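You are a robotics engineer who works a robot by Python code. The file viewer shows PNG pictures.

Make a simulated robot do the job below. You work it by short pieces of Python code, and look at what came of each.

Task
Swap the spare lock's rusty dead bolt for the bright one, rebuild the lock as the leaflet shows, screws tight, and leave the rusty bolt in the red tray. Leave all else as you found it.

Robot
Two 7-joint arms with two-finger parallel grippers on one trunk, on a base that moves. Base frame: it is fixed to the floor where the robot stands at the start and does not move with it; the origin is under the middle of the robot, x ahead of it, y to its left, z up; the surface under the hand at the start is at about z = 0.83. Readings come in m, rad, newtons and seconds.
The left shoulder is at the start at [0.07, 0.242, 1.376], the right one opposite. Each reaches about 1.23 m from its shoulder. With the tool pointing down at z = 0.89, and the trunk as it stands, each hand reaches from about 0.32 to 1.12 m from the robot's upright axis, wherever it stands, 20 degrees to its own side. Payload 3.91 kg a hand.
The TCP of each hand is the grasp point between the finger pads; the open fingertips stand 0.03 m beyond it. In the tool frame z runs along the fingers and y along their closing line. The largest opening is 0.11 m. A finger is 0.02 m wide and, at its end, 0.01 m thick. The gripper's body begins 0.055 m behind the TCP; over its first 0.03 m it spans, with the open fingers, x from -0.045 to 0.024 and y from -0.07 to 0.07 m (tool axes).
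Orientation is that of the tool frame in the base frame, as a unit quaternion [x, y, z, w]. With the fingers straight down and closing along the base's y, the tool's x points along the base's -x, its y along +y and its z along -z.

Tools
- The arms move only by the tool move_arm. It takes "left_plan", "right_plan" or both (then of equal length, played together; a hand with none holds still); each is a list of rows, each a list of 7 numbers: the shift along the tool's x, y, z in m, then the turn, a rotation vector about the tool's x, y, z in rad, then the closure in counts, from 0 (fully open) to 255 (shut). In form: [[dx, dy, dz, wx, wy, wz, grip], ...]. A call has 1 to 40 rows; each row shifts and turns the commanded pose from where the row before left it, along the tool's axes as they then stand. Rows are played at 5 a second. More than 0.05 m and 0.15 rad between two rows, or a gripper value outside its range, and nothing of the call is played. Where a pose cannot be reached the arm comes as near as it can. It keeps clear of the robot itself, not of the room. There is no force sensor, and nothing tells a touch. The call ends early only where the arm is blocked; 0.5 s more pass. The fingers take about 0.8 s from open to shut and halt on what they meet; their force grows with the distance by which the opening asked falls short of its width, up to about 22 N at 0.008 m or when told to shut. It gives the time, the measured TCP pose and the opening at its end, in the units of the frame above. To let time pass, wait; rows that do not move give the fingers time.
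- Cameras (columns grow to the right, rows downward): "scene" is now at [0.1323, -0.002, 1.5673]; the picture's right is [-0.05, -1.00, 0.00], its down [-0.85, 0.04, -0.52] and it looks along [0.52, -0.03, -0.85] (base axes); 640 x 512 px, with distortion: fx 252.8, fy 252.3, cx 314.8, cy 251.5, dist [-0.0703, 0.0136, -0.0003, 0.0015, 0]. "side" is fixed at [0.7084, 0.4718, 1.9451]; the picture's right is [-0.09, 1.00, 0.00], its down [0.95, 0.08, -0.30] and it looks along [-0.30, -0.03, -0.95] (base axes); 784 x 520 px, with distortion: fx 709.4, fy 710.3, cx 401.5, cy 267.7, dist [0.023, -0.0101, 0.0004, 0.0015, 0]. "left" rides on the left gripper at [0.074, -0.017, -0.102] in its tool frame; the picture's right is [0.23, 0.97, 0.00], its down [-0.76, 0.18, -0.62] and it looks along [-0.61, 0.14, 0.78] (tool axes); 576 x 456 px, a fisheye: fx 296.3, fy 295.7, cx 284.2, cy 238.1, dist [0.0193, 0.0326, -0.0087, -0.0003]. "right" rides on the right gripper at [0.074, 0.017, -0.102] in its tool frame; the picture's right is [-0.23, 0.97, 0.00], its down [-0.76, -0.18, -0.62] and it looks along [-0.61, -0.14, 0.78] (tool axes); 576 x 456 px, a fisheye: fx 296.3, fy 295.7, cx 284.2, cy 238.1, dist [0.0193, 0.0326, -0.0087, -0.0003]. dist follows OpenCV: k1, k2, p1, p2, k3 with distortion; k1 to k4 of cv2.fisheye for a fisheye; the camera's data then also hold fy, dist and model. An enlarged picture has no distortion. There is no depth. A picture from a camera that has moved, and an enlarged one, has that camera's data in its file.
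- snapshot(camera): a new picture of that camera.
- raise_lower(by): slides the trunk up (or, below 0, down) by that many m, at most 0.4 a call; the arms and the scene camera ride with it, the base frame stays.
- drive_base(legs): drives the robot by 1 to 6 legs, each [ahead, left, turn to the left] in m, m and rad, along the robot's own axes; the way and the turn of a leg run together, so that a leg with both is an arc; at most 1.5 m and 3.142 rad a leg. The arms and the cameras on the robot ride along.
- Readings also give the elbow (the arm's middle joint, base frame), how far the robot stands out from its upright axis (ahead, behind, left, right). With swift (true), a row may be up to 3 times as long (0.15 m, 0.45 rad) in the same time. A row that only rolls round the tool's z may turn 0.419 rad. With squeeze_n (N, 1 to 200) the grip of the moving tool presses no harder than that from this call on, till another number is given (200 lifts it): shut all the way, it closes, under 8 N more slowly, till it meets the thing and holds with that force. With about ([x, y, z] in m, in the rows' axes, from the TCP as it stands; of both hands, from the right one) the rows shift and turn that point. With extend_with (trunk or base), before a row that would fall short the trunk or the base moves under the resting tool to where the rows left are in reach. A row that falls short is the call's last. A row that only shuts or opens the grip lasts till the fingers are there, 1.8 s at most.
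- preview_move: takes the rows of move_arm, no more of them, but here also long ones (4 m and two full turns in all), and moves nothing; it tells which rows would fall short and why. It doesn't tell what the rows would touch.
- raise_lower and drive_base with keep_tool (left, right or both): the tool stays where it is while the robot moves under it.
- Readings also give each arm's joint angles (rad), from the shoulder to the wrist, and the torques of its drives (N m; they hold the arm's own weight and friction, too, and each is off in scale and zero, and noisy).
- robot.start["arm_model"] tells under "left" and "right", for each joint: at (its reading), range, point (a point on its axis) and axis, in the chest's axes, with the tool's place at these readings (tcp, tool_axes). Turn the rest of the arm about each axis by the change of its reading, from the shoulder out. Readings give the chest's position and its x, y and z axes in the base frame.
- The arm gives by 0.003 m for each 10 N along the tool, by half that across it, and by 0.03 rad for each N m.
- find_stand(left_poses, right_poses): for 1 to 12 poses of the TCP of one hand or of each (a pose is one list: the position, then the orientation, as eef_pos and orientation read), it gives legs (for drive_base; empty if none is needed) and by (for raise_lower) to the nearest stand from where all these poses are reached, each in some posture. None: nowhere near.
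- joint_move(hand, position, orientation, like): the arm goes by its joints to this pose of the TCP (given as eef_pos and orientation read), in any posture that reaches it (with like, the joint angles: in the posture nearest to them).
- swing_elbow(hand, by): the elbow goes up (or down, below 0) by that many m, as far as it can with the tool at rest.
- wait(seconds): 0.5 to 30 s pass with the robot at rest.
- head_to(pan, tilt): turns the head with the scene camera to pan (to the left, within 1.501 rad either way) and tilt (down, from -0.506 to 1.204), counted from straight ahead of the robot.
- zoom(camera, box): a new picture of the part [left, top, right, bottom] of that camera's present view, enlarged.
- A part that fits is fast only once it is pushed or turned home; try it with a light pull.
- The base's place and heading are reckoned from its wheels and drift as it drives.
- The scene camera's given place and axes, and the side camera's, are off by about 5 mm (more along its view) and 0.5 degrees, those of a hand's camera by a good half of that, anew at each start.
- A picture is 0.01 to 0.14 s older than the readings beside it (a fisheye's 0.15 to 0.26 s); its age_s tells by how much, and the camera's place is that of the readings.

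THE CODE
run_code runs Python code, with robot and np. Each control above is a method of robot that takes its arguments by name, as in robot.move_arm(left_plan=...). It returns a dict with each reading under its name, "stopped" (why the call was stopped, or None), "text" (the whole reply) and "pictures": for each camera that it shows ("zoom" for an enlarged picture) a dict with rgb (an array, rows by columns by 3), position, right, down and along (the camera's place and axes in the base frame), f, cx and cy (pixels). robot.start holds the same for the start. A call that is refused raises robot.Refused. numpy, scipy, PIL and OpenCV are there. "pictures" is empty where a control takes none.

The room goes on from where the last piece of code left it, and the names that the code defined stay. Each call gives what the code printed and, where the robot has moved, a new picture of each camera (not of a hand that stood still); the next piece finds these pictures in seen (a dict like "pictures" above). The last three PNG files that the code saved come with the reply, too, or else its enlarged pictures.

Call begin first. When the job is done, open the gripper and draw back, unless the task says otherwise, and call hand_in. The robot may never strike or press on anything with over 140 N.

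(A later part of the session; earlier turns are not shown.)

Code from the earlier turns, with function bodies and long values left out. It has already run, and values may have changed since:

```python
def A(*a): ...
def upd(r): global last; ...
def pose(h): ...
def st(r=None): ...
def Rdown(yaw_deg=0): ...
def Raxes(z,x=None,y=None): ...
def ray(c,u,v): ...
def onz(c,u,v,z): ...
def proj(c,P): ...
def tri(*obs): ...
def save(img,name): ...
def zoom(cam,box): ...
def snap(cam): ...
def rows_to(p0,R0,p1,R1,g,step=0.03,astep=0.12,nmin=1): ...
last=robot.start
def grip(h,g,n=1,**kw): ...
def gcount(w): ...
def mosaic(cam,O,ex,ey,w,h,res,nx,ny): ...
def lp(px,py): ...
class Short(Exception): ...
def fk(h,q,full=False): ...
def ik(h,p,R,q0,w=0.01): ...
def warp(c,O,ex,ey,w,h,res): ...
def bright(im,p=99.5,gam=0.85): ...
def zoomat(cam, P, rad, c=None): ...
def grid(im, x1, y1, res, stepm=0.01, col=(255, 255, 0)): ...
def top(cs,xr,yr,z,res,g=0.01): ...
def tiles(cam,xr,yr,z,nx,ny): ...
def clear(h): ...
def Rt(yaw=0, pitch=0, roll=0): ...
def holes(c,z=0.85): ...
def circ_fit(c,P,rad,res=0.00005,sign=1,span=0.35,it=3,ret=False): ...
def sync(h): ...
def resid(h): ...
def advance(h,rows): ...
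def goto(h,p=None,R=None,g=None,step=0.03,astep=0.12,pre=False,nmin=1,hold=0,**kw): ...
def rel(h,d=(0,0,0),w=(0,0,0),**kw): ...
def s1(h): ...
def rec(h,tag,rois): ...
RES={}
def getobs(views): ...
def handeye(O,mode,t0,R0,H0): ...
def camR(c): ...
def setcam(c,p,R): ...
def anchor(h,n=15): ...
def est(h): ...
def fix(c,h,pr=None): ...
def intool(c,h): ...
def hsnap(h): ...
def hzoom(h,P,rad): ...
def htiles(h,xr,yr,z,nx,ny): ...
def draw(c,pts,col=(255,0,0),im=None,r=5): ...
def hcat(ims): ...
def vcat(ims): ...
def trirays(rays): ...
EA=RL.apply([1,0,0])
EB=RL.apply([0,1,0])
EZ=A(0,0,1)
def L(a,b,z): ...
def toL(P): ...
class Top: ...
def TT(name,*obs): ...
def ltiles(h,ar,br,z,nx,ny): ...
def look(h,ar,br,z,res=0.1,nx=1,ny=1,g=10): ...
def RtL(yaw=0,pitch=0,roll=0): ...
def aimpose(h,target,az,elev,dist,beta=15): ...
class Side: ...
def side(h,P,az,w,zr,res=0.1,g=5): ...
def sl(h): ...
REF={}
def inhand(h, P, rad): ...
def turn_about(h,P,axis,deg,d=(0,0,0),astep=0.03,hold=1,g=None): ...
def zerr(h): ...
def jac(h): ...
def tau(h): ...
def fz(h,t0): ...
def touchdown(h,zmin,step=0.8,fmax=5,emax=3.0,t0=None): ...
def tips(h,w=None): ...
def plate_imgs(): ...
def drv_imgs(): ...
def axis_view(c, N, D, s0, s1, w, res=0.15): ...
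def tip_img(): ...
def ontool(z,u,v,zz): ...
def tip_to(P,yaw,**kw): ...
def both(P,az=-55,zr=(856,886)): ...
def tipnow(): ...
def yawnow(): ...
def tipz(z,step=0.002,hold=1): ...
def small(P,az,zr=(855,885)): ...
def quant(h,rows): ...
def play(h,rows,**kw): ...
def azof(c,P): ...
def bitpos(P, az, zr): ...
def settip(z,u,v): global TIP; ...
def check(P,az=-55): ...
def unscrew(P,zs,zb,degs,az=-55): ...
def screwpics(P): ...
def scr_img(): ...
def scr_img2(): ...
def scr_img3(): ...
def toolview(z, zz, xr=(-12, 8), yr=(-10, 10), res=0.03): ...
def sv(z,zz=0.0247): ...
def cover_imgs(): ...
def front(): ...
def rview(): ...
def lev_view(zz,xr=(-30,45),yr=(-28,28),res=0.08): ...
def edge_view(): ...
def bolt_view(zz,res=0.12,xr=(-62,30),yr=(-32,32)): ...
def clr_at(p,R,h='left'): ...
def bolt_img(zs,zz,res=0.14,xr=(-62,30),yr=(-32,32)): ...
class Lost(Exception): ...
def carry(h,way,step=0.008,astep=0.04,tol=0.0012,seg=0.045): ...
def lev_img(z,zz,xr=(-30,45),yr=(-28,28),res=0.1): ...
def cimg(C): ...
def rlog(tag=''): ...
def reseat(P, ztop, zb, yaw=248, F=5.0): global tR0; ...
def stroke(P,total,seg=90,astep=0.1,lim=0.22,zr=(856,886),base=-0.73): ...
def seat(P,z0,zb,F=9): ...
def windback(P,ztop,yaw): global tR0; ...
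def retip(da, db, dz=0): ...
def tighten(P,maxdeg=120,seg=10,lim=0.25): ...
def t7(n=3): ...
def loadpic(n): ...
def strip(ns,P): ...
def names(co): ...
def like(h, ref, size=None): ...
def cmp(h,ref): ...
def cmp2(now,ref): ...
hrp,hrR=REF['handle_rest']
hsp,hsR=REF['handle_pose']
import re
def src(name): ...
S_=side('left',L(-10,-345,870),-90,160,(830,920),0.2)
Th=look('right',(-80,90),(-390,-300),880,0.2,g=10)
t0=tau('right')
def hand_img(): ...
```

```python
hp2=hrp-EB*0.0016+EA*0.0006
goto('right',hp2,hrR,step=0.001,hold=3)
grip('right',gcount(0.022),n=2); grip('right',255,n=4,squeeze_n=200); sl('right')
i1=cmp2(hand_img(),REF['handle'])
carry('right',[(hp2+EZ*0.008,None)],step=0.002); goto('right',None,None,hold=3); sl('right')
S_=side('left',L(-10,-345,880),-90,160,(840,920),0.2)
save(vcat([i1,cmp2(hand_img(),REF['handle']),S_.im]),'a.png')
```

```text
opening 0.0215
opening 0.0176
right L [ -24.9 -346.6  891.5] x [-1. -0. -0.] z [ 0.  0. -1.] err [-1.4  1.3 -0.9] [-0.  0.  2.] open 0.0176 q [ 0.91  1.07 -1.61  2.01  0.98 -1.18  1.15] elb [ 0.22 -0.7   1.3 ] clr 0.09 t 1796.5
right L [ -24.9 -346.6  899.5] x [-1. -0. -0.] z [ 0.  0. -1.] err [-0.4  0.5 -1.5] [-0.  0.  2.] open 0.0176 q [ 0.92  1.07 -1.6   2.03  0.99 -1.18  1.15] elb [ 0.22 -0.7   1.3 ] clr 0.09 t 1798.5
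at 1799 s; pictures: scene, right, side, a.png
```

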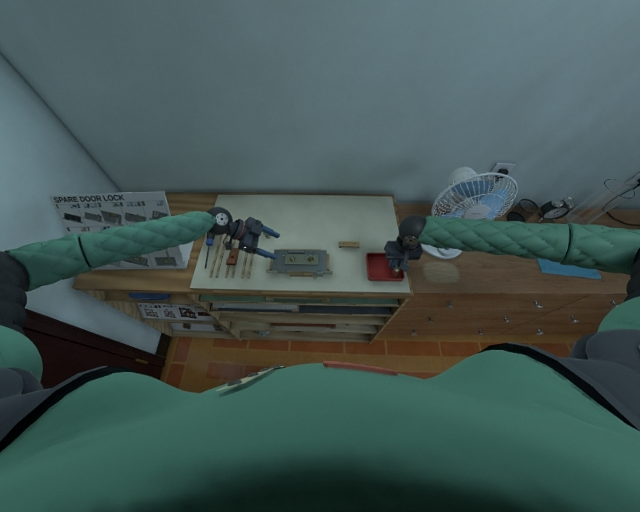

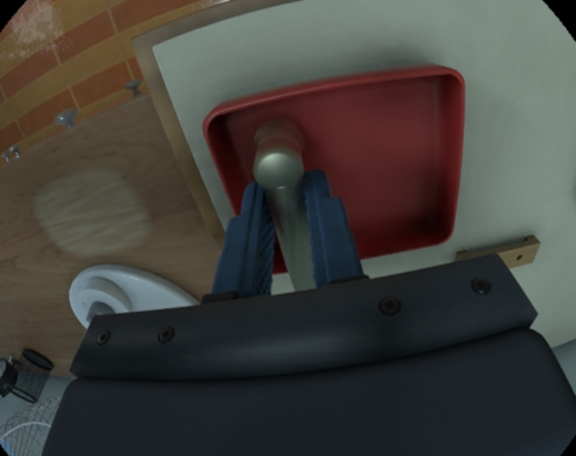

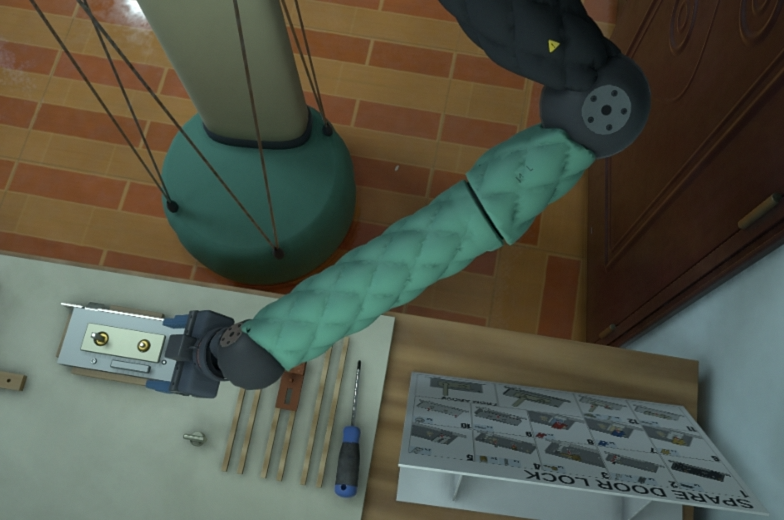

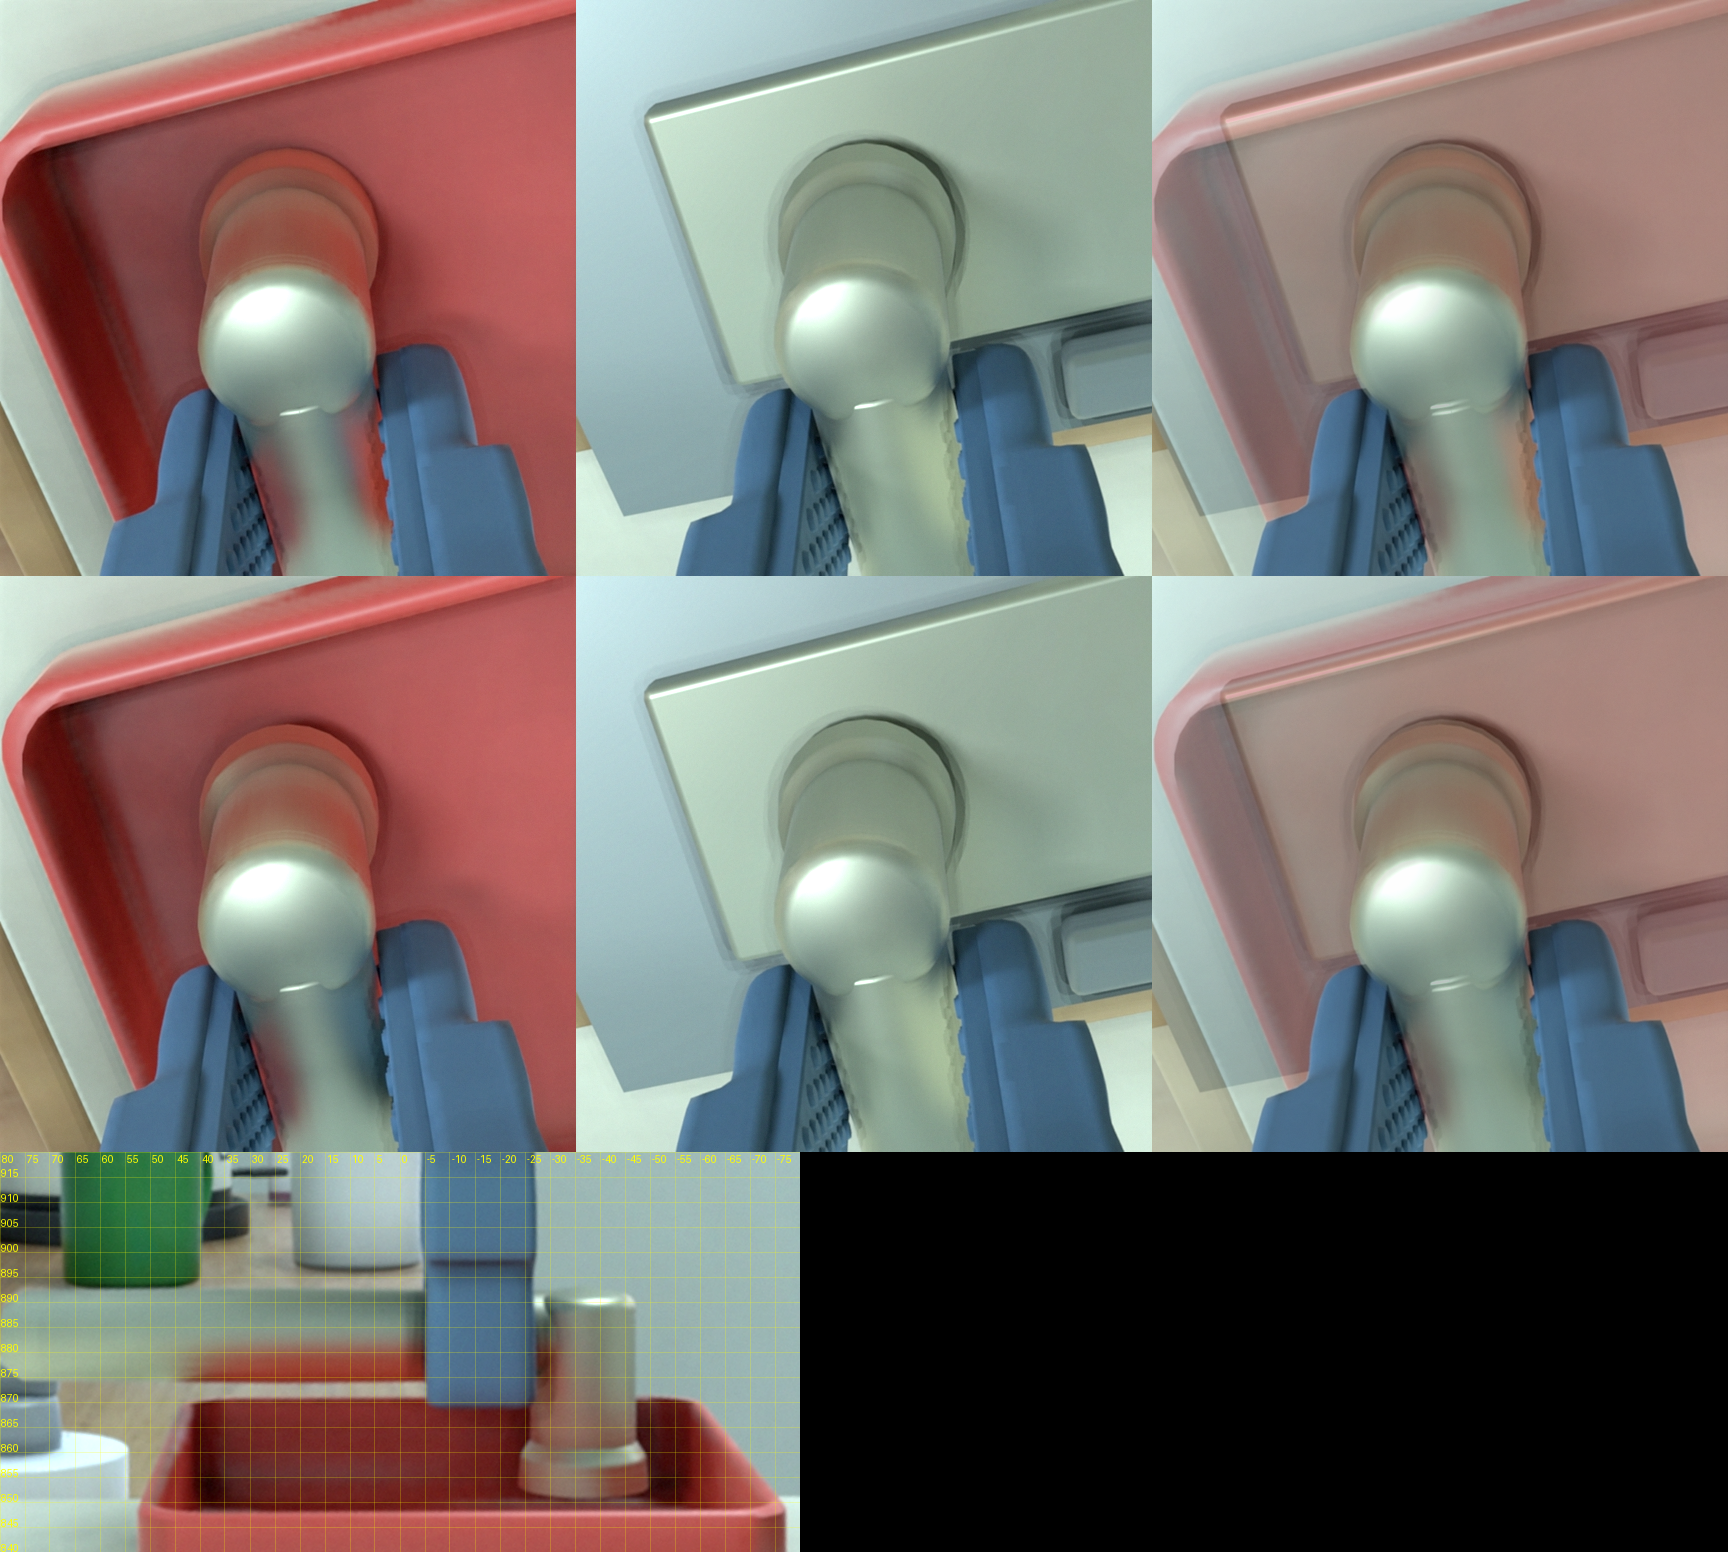

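```python
carry('right',[(L(-24.9,-346.6,935),None),(L(20,-130,958),None),(L(19.5,-40.2,958),hsR)],step=0.008)
goto('right',L(19.5,-40.2,953),hsR,step=0.002,hold=3); sl('right')
print(np.round(np.array(RES['right'][-6:])*1000,1))
SP=L(-1.5,-41,898)
def hviews():
    S1=side('left',SP,-90,50,(865,935),0.1)
    c=zoomat('scene',SP,0.04); a_=toL(SP)
    S2=Side(c,SP,azof(c,SP),50,(865,935),0.1)
    return hcat([S1.im,S2.im,bright(inhand('right',A(0.02,0,0.055),0.03)['rgb'])])
save(hviews(),'a.png')
```

```text
right L [ 19.5 -40.2 953. ] x [-1. -0. -0.] z [ 0.  0. -1.] err [-0.3  0.6  0.3] [-2.  0.  2.] open 0.0176 q [ 1.02  0.55 -1.56  1.88  1.03 -1.45  1.44] elb [ 0.4  -0.49  1.22] clr 0.10 t 1813.3
[[ 0.1 -0.1 -0.5 -0.1  0.4  2. ]
 [-1.1  0.3 -0.8 -2.1  0.5  2. ]
 [-0.3  0.8 -0.3 -2.1  0.5  2. ]
 [-0.   0.4  0.6 -2.1  0.5  2. ]
 [-0.3  0.5  0.5 -2.1  0.5  2. ]
 [-0.2  0.6  0.3 -2.1  0.5  2. ]]
at 1813 s; pictures: scene, right, side, a.png
```

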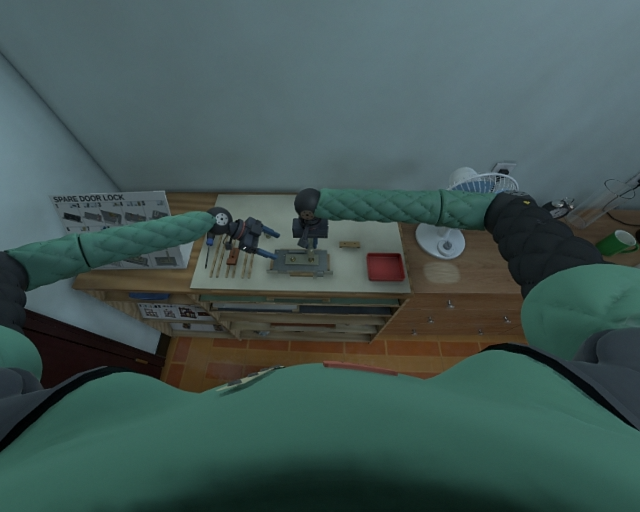

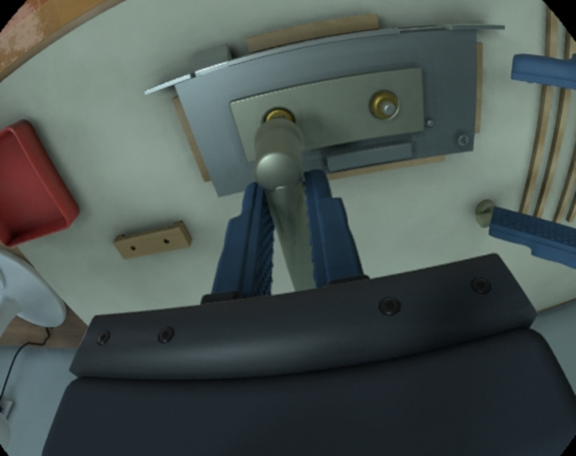

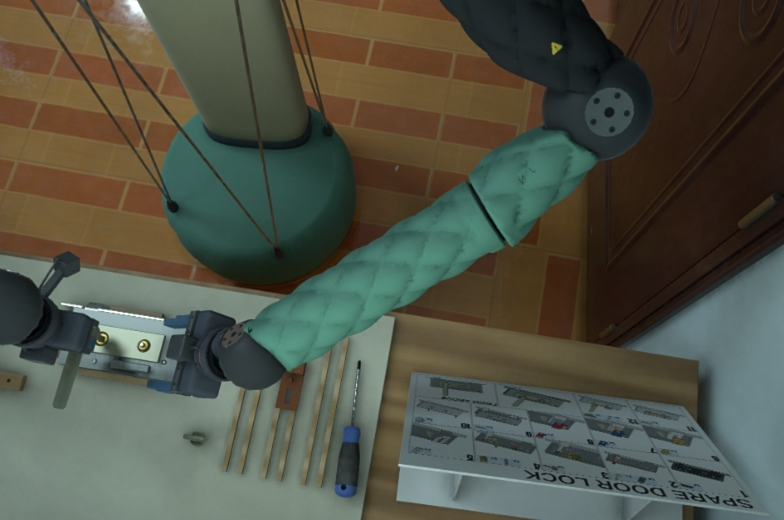

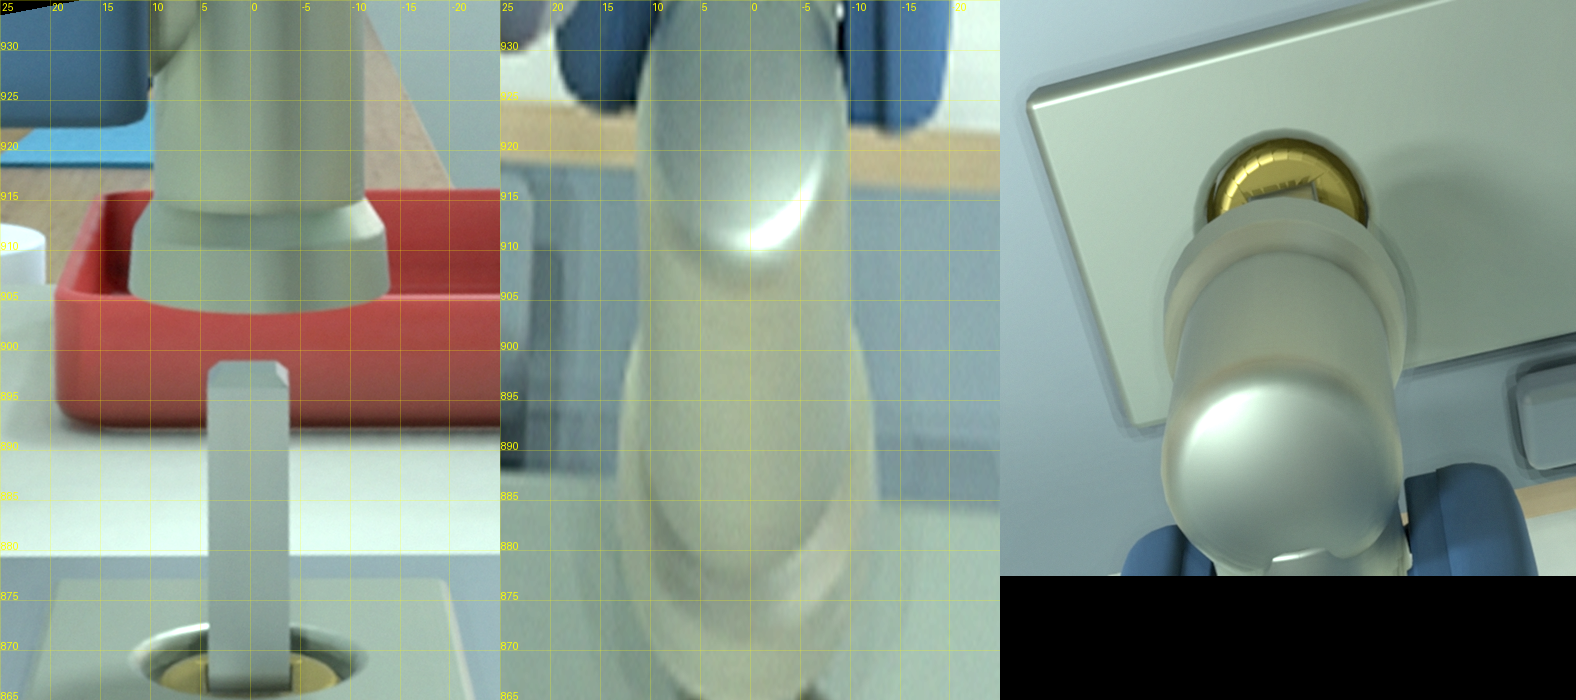

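```python
goto('right',L(20.6,-40.3,949),hsR,step=0.001,hold=3); sl('right')
def hviews():
    S1=side('left',SP,-90,50,(865,935),0.1)
    c=zoomat('scene',L(-1.5,-41,880),0.04)
    S2=Side(c,SP,azof(c,SP),40,(825,915),0.1)
    return hcat([S1.im,S2.im,bright(inhand('right',A(0.02,0,0.055),0.03)['rgb'])])
save(hviews(),'a.png')
```

```text
right L [ 20.6 -40.3 949. ] x [-1. -0. -0.] z [ 0.  0. -1.] err [ 0.   0.6 -0.4] [-2.  0.  2.] open 0.0176 q [ 1.02  0.55 -1.57  1.88  1.03 -1.45  1.44] elb [ 0.4  -0.49  1.22] clr 0.10 t 1815.0
at 1815 s; pictures: scene, right, side, a.png
```

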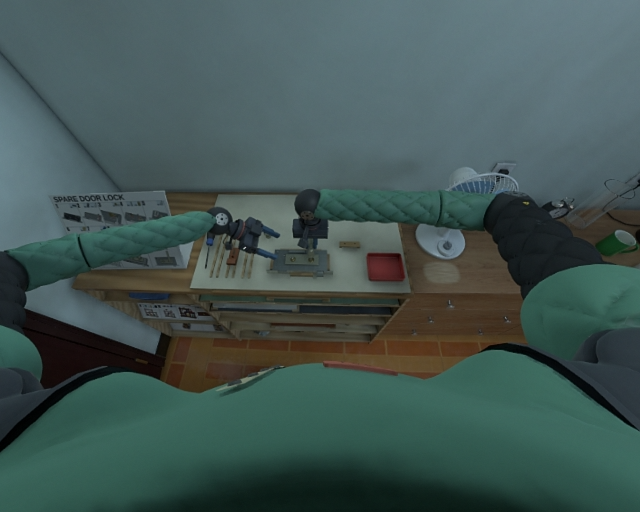

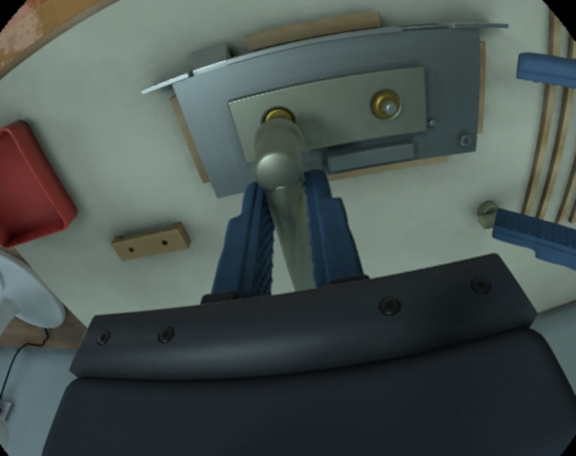

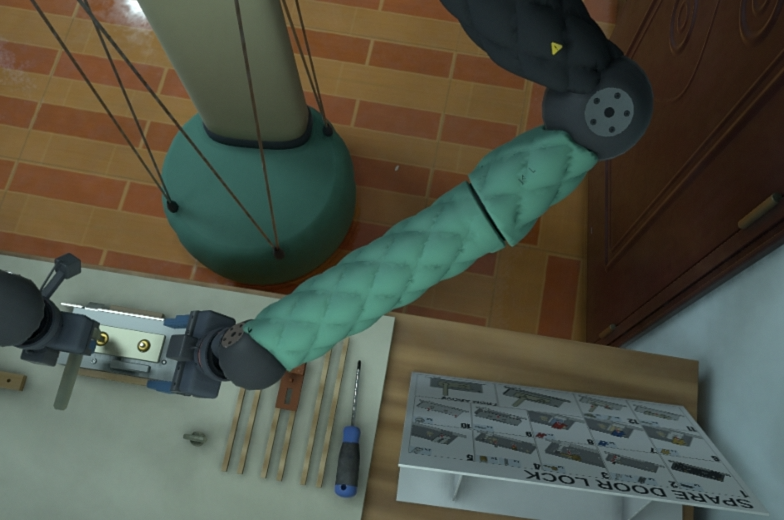

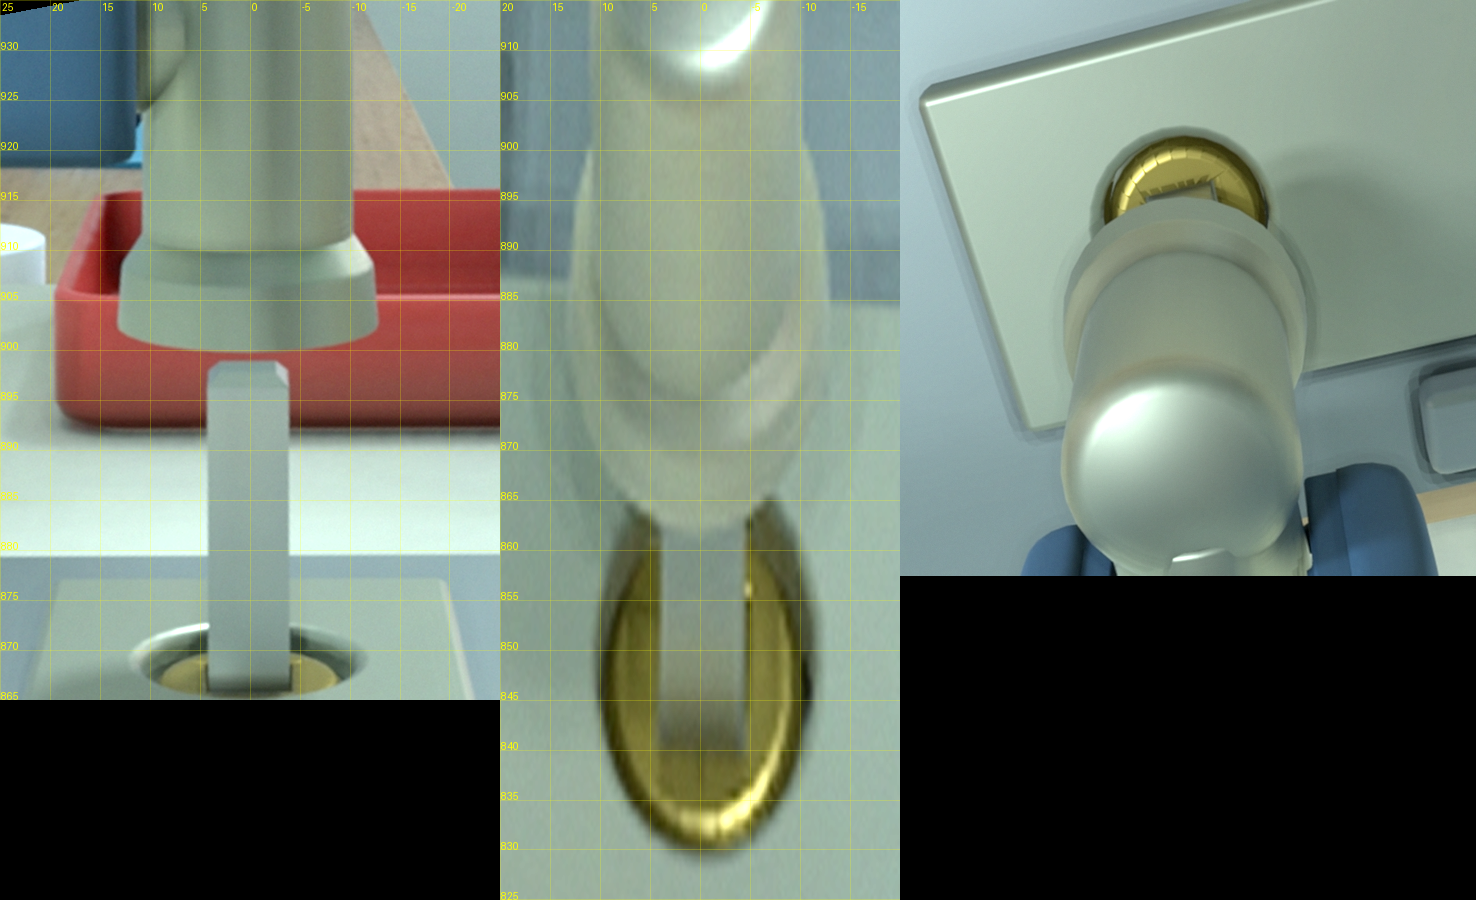

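```python
t0=tau('right')
for z_ in [946.5,945,943.5,942,940,937]:
    goto('right',L(20.6,-40.45,z_),hsR,step=0.0012,hold=2); f_=fz('right',t0); e_=zerr('right'); print(z_,round(f_,1),round(e_,1),last['right_opening'])
    if 0.5*(f_+3.3*e_)>4.5: break
save(hviews(),'a.png')
```

```text
946.5 -0.4 0.4 0.0176
945 -1.1 -0.5 0.0176
943.5 -0.4 0.8 0.0175
942 -0.5 0.3 0.0175
940 -1.3 1.4 0.0175
937 -1.3 -0.3 0.0175
at 1821 s; pictures: scene, right, side, a.png
```

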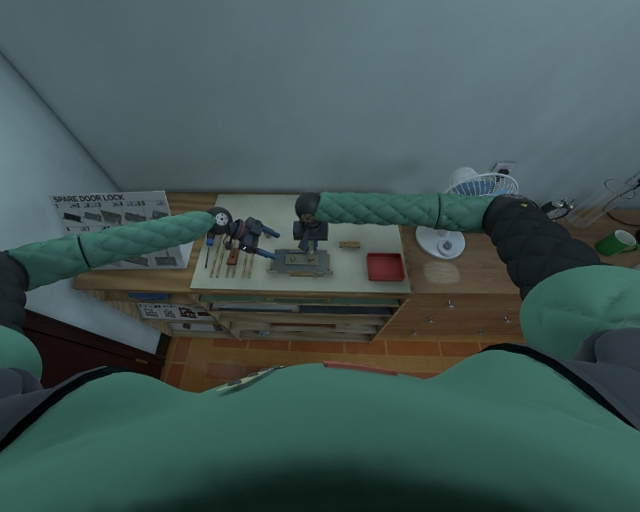

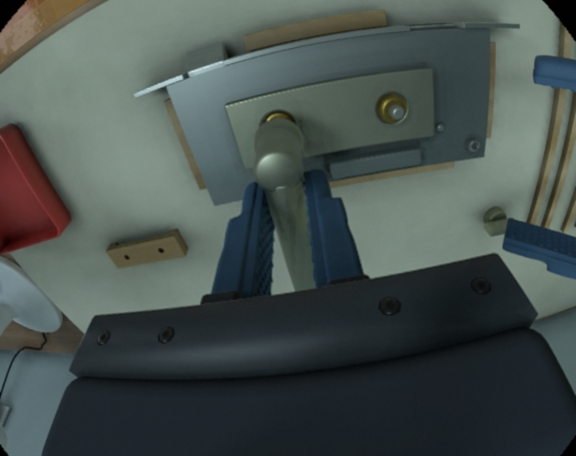

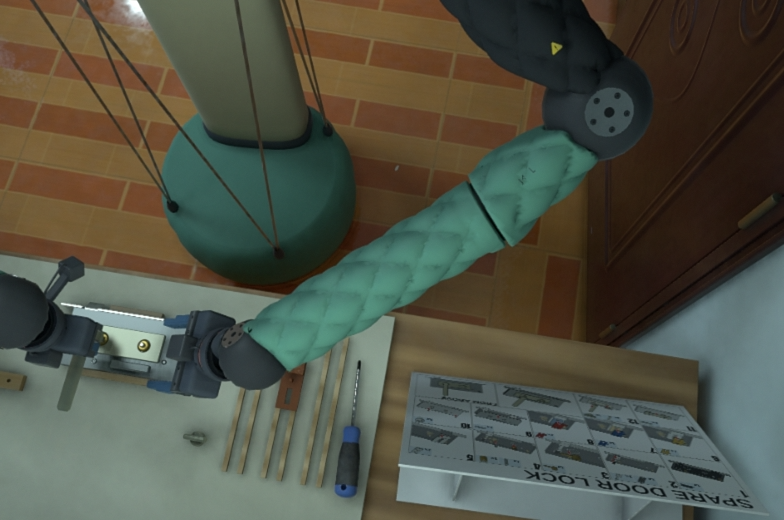

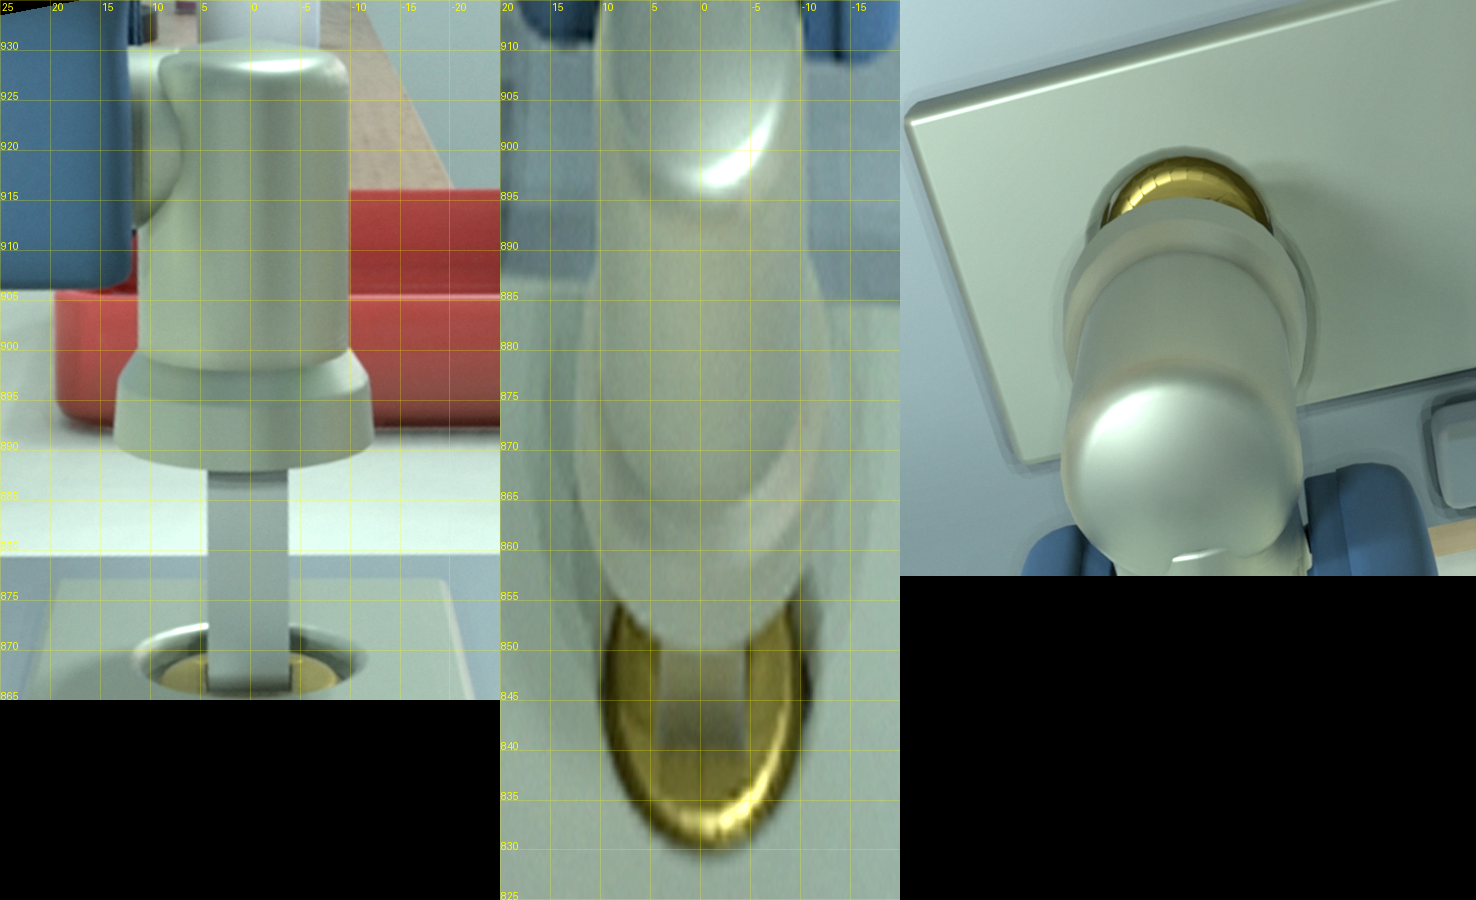

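```python
for z_ in [932,927,923,920,918.5,917.3,916.3,915.3,914.5,913.7]:
    goto('right',L(20.3,-40.45,z_),hsR,step=0.002,hold=2); f_=fz('right',t0); e_=zerr('right'); print(z_,round(f_,1),round(e_,1),last['right_opening'])
    if 0.5*(f_+3.3*e_)>6: break
save(vcat([hviews(),cmp2(hand_img(),REF['handle'])]),'a.png')
```

```text
932 -1.5 -0.3 0.0175
927 -0.1 0.9 0.0175
923 -0.7 -0.1 0.0175
920 -0.9 0.7 0.0175
918.5 -0.5 1.1 0.0175
917.3 -1.3 0.1 0.0175
916.3 -0.2 -0.5 0.0175
915.3 3.1 0.5 0.0175
914.5 5.1 1.3 0.0176
913.7 4.5 2.1 0.0176
at 1829 s; pictures: scene, right, side, a.png
```

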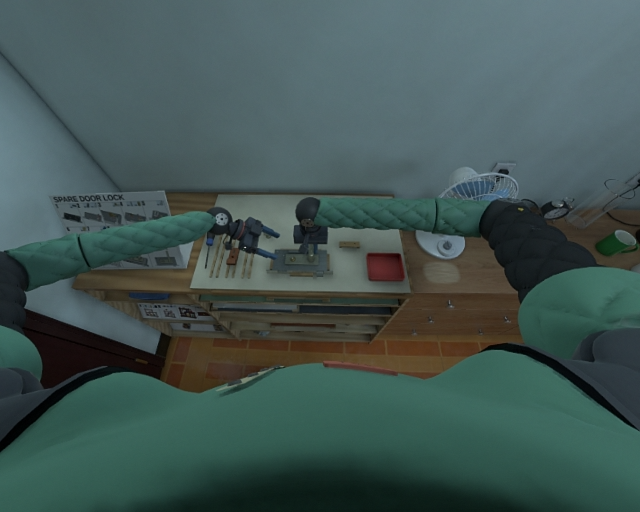

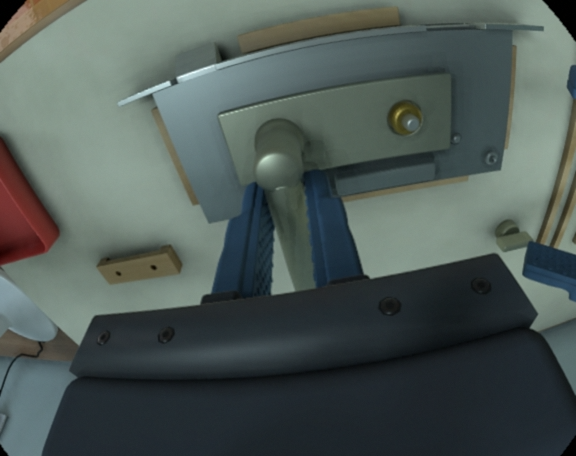

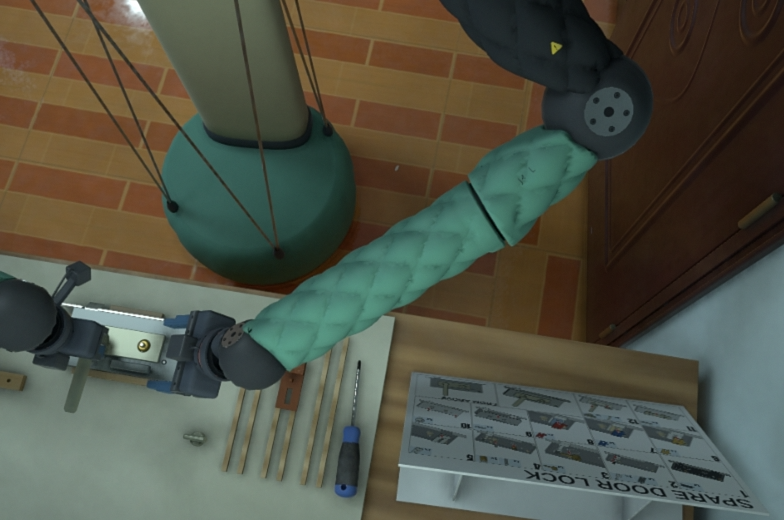

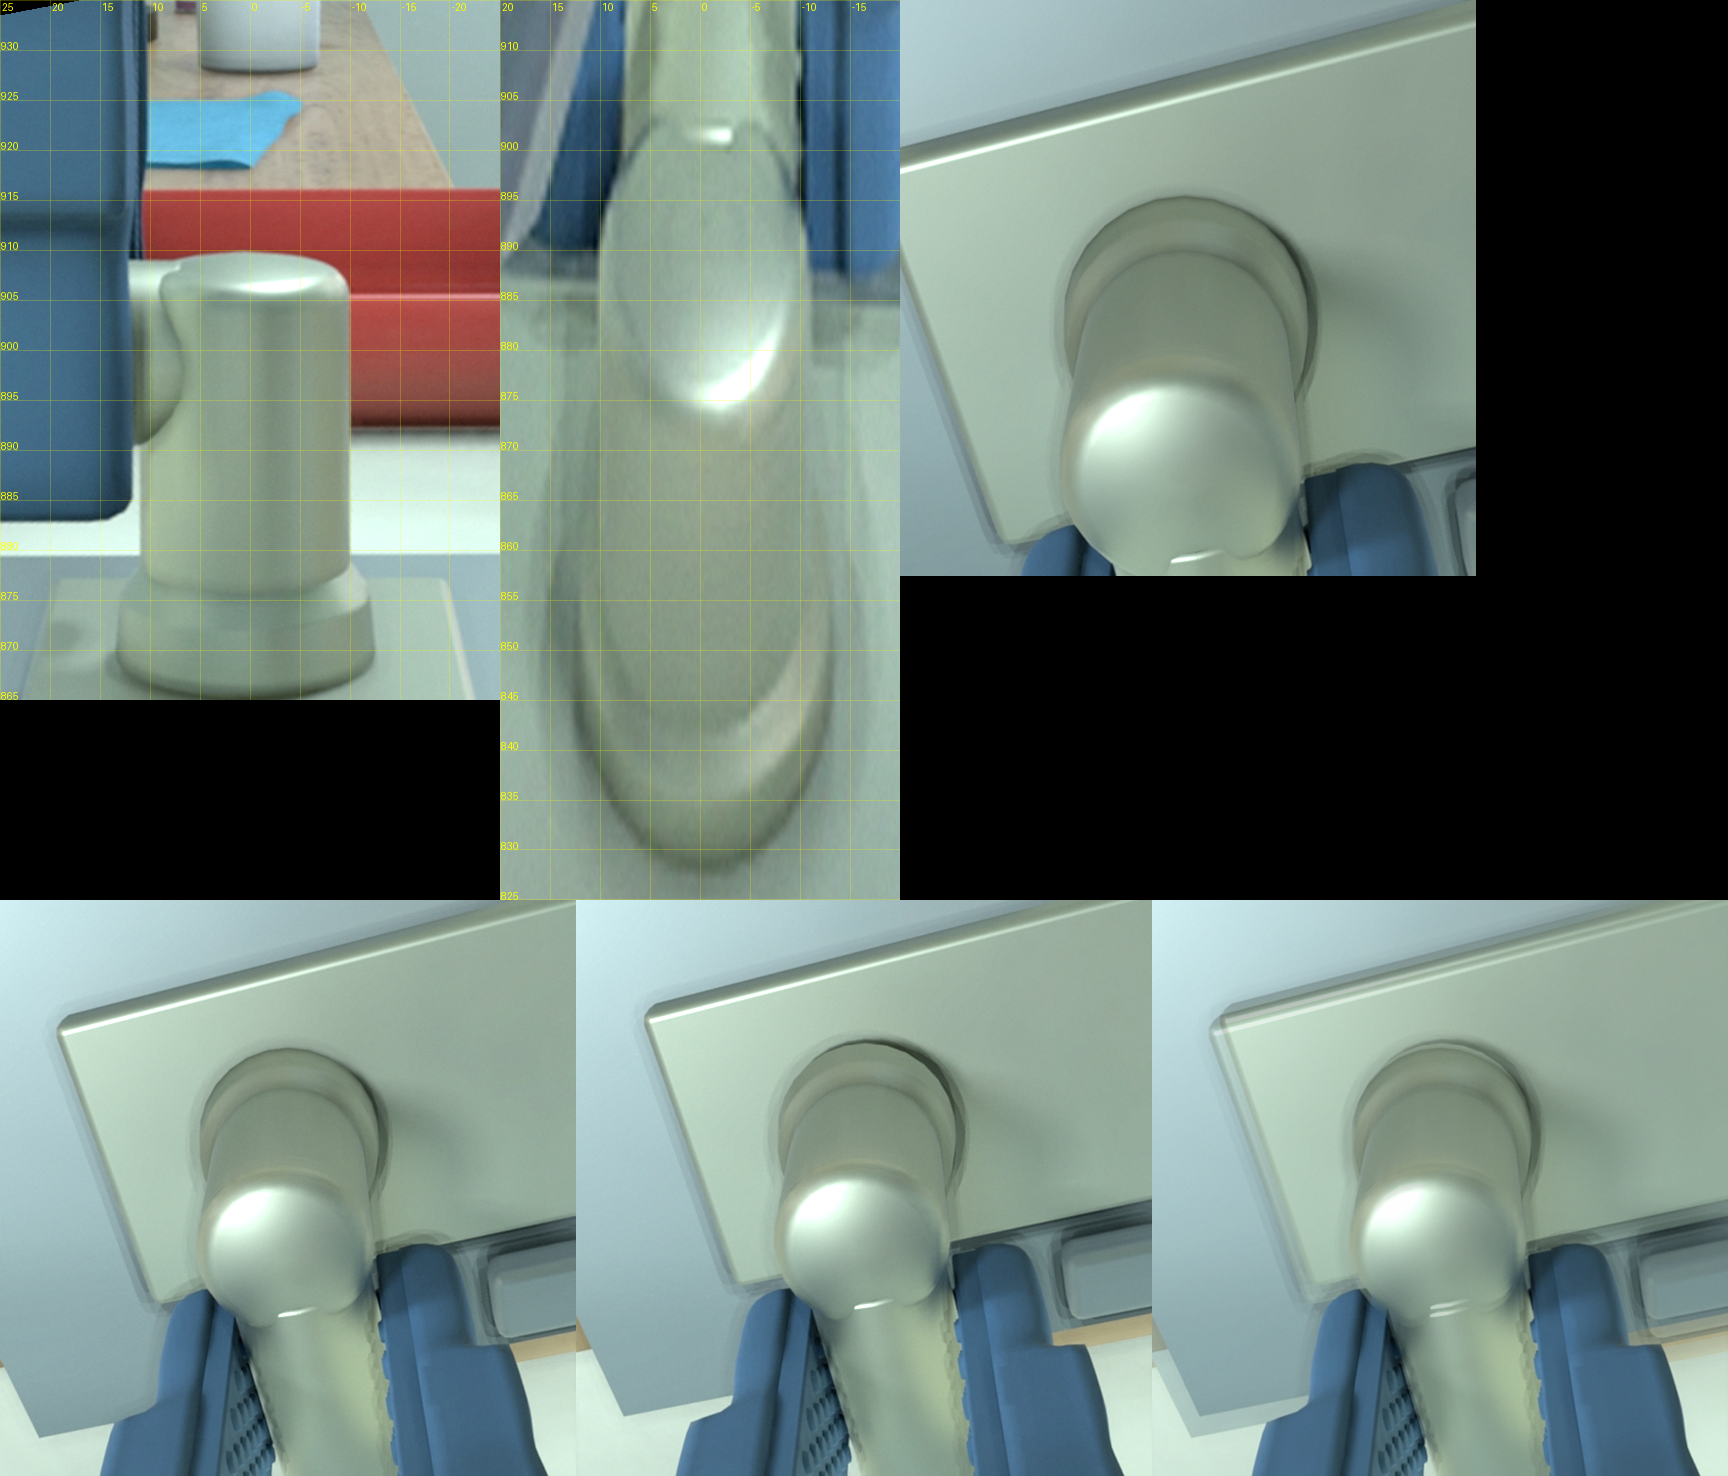

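```python
goto('right',L(20.3,-40.6,915.6),hsR,step=0.001,hold=2)
grip('right',gcount(0.024),n=3); grip('right',gcount(0.036),n=2)
i1=hviews()
goto('right',L(20.3,-40.6,965),hsR,step=0.007,hold=1); sl('right')
i2=side('left',SP+EA*0.04,-90,160,(855,935),0.15).im
goto('right',L(0,-130,1000),RtL(45),step=0.012,astep=0.08)
goto('right',L(-18,-110,990),RtL(90,35),g=gcount(0.08),step=0.012,astep=0.08,hold=2); sl('right')
save(vcat([i1,i2]),'a.png')
```

```text
opening 0.0235
opening 0.0357
right L [ 20.3 -40.6 965. ] x [-1. -0. -0.] z [ 0.  0. -1.] err [-0.6 -0.3  1. ] [-2.  0.  0.] open 0.0357 q [ 1.03  0.55 -1.55  1.9   1.04 -1.47  1.45] elb [ 0.4  -0.49  1.23] clr 0.10 t 1833.9
right L [ -18. -110.  990.] x [-0.    -0.819 -0.574] z [ 0.     0.574 -0.819] err [0.2 0.3 0.7] [ 6. -1. -3.] open 0.0801 q [ 1.06  0.89 -1.67  2.08  1.21 -0.71 -0.31] elb [ 0.31 -0.64  1.29] clr 0.13 t 1839.4
at 1839 s; pictures: scene, right, side, a.png
```

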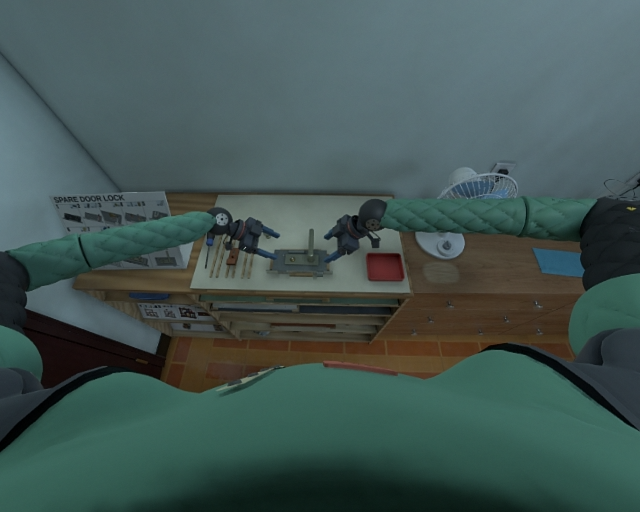

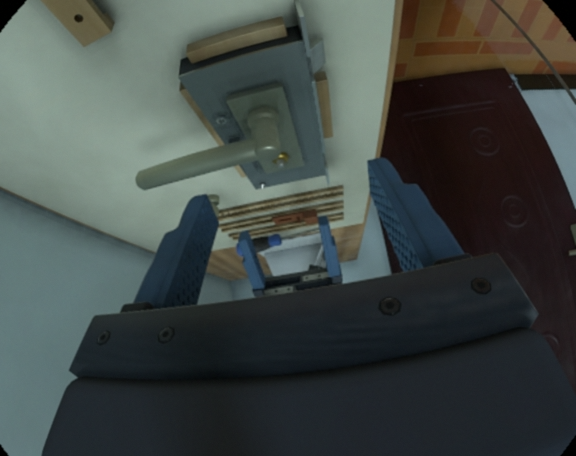

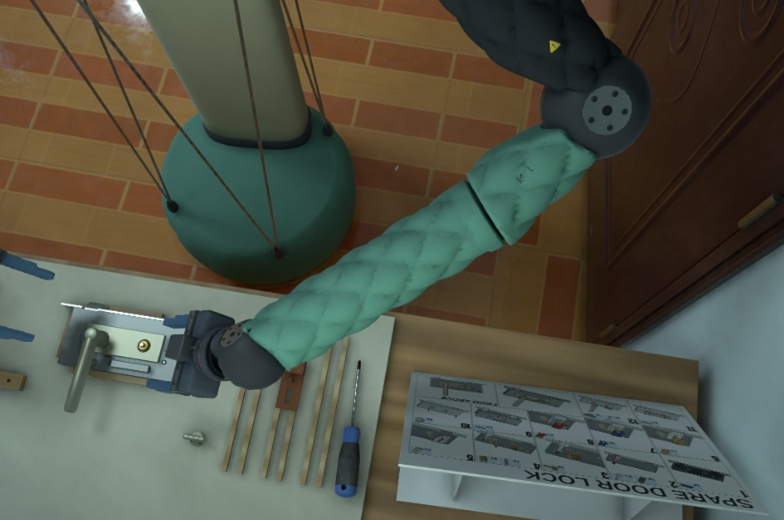

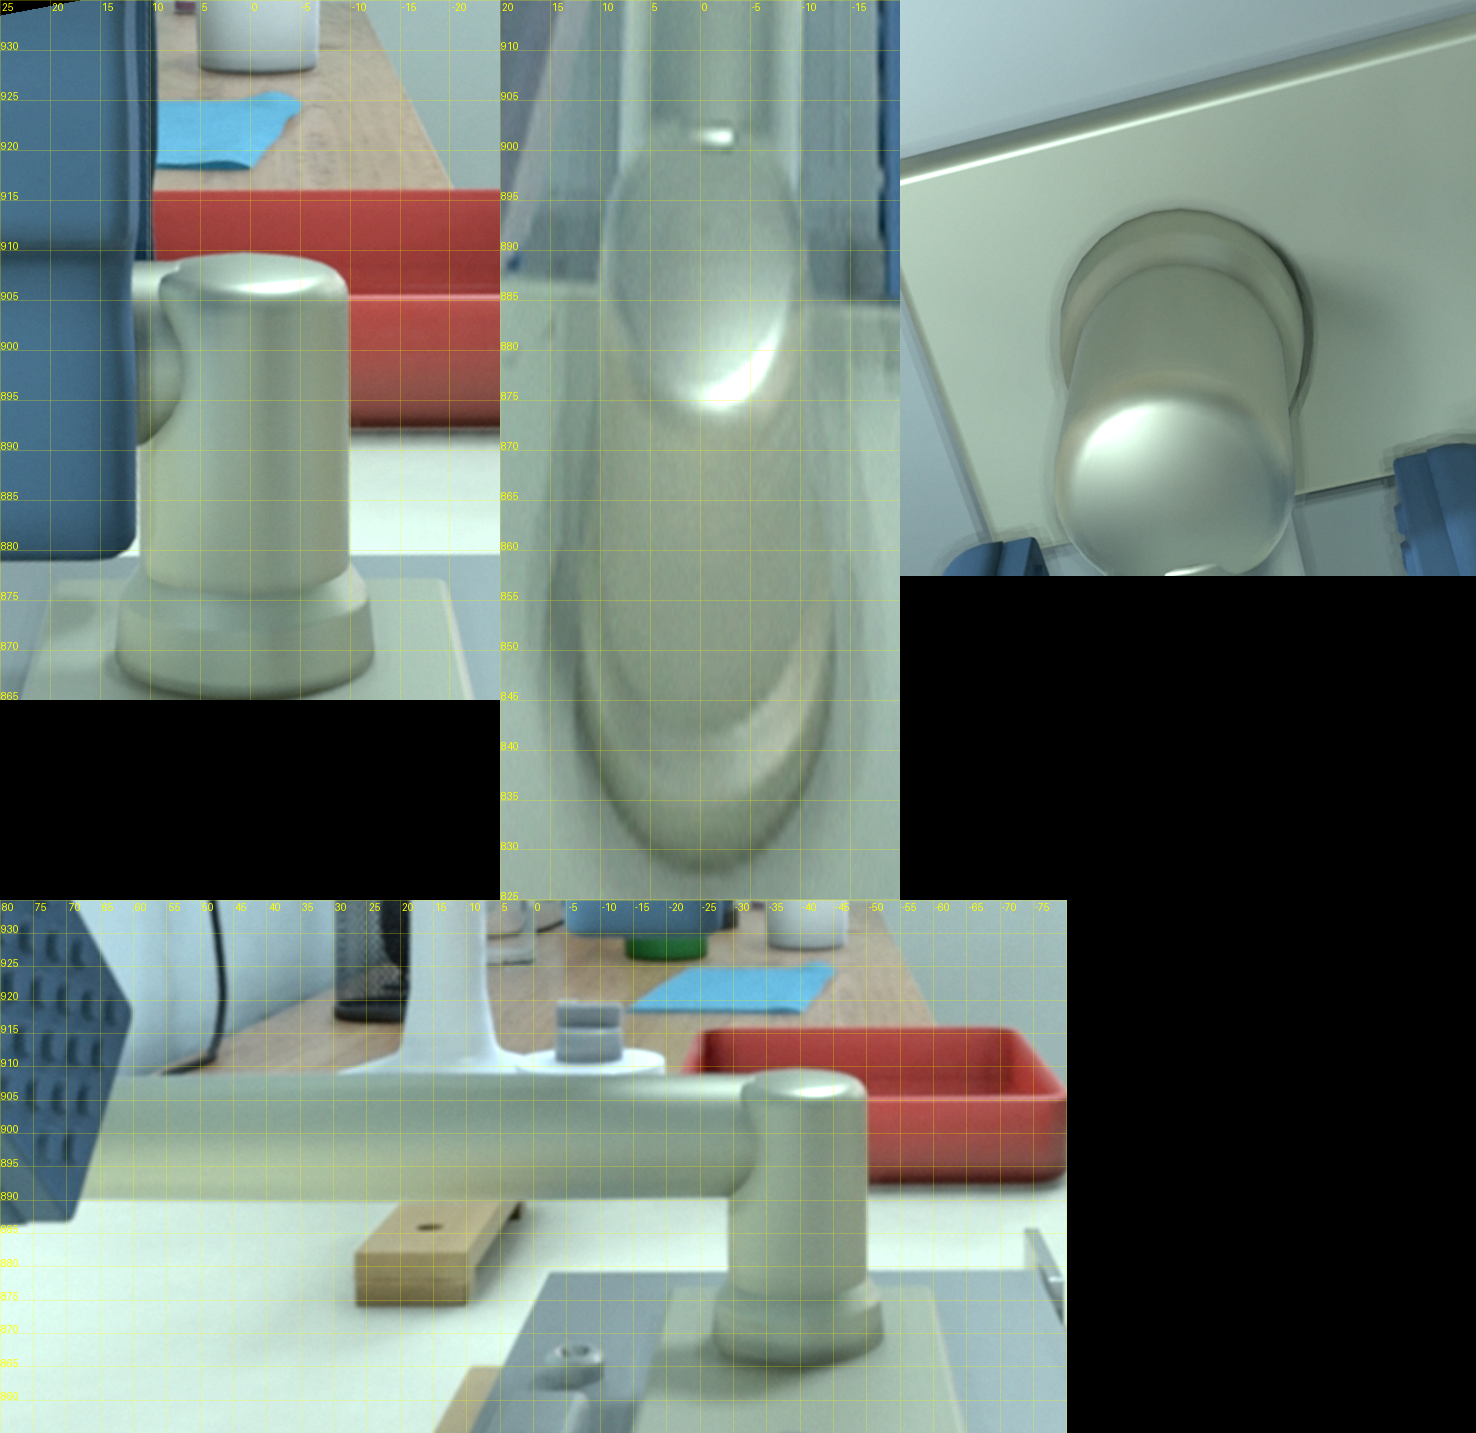

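```python
goto('right',L(-50,-110,975),RtL(90,35),step=0.012,hold=1); sl('right')
trp,trR=REF['turn_rest']; tsp,tsR=REF['turn_pose']; print(toL(trp),toL(tsp))
goto('left',L(60,125,965),RtL(-90,20),g=gcount(0.030),step=0.012,astep=0.07)
goto('left',trp+EZ*0.05,trR,step=0.012,astep=0.06,hold=2); sl('left')
Tt=look('left',(95,145),(105,165),868,0.1,g=5)
rt=REF['turn']
save(hcat([Tt.im,bright(rt['rgb'])]),'a.png')
```

```text
right L [ -50. -110.  975.] x [-0.    -0.819 -0.574] z [ 0.     0.574 -0.819] err [-0.5 -1.7 -0.7] [ 4. -0. -3.] open 0.0801 q [ 1.03  0.9  -1.69  2.12  1.12 -0.7  -0.24] elb [ 0.3  -0.64  1.29] clr 0.14 t 1840.6
[120.  135.  878.8] [ -1.3  26.5 913.5]
left L [120.  135.  928.8] x [-0.  1.  0.] z [ 0.  0. -1.] err [-0.4 -1.1 -0.1] [-3. -0. -3.] open 0.0296 q [ 1.26  0.66 -1.82  1.68  1.25 -1.17 -0.54] elb [0.41 0.55 1.33] clr 0.16 t 1844.6
at 1845 s; pictures: scene, right, left, side, a.png
```

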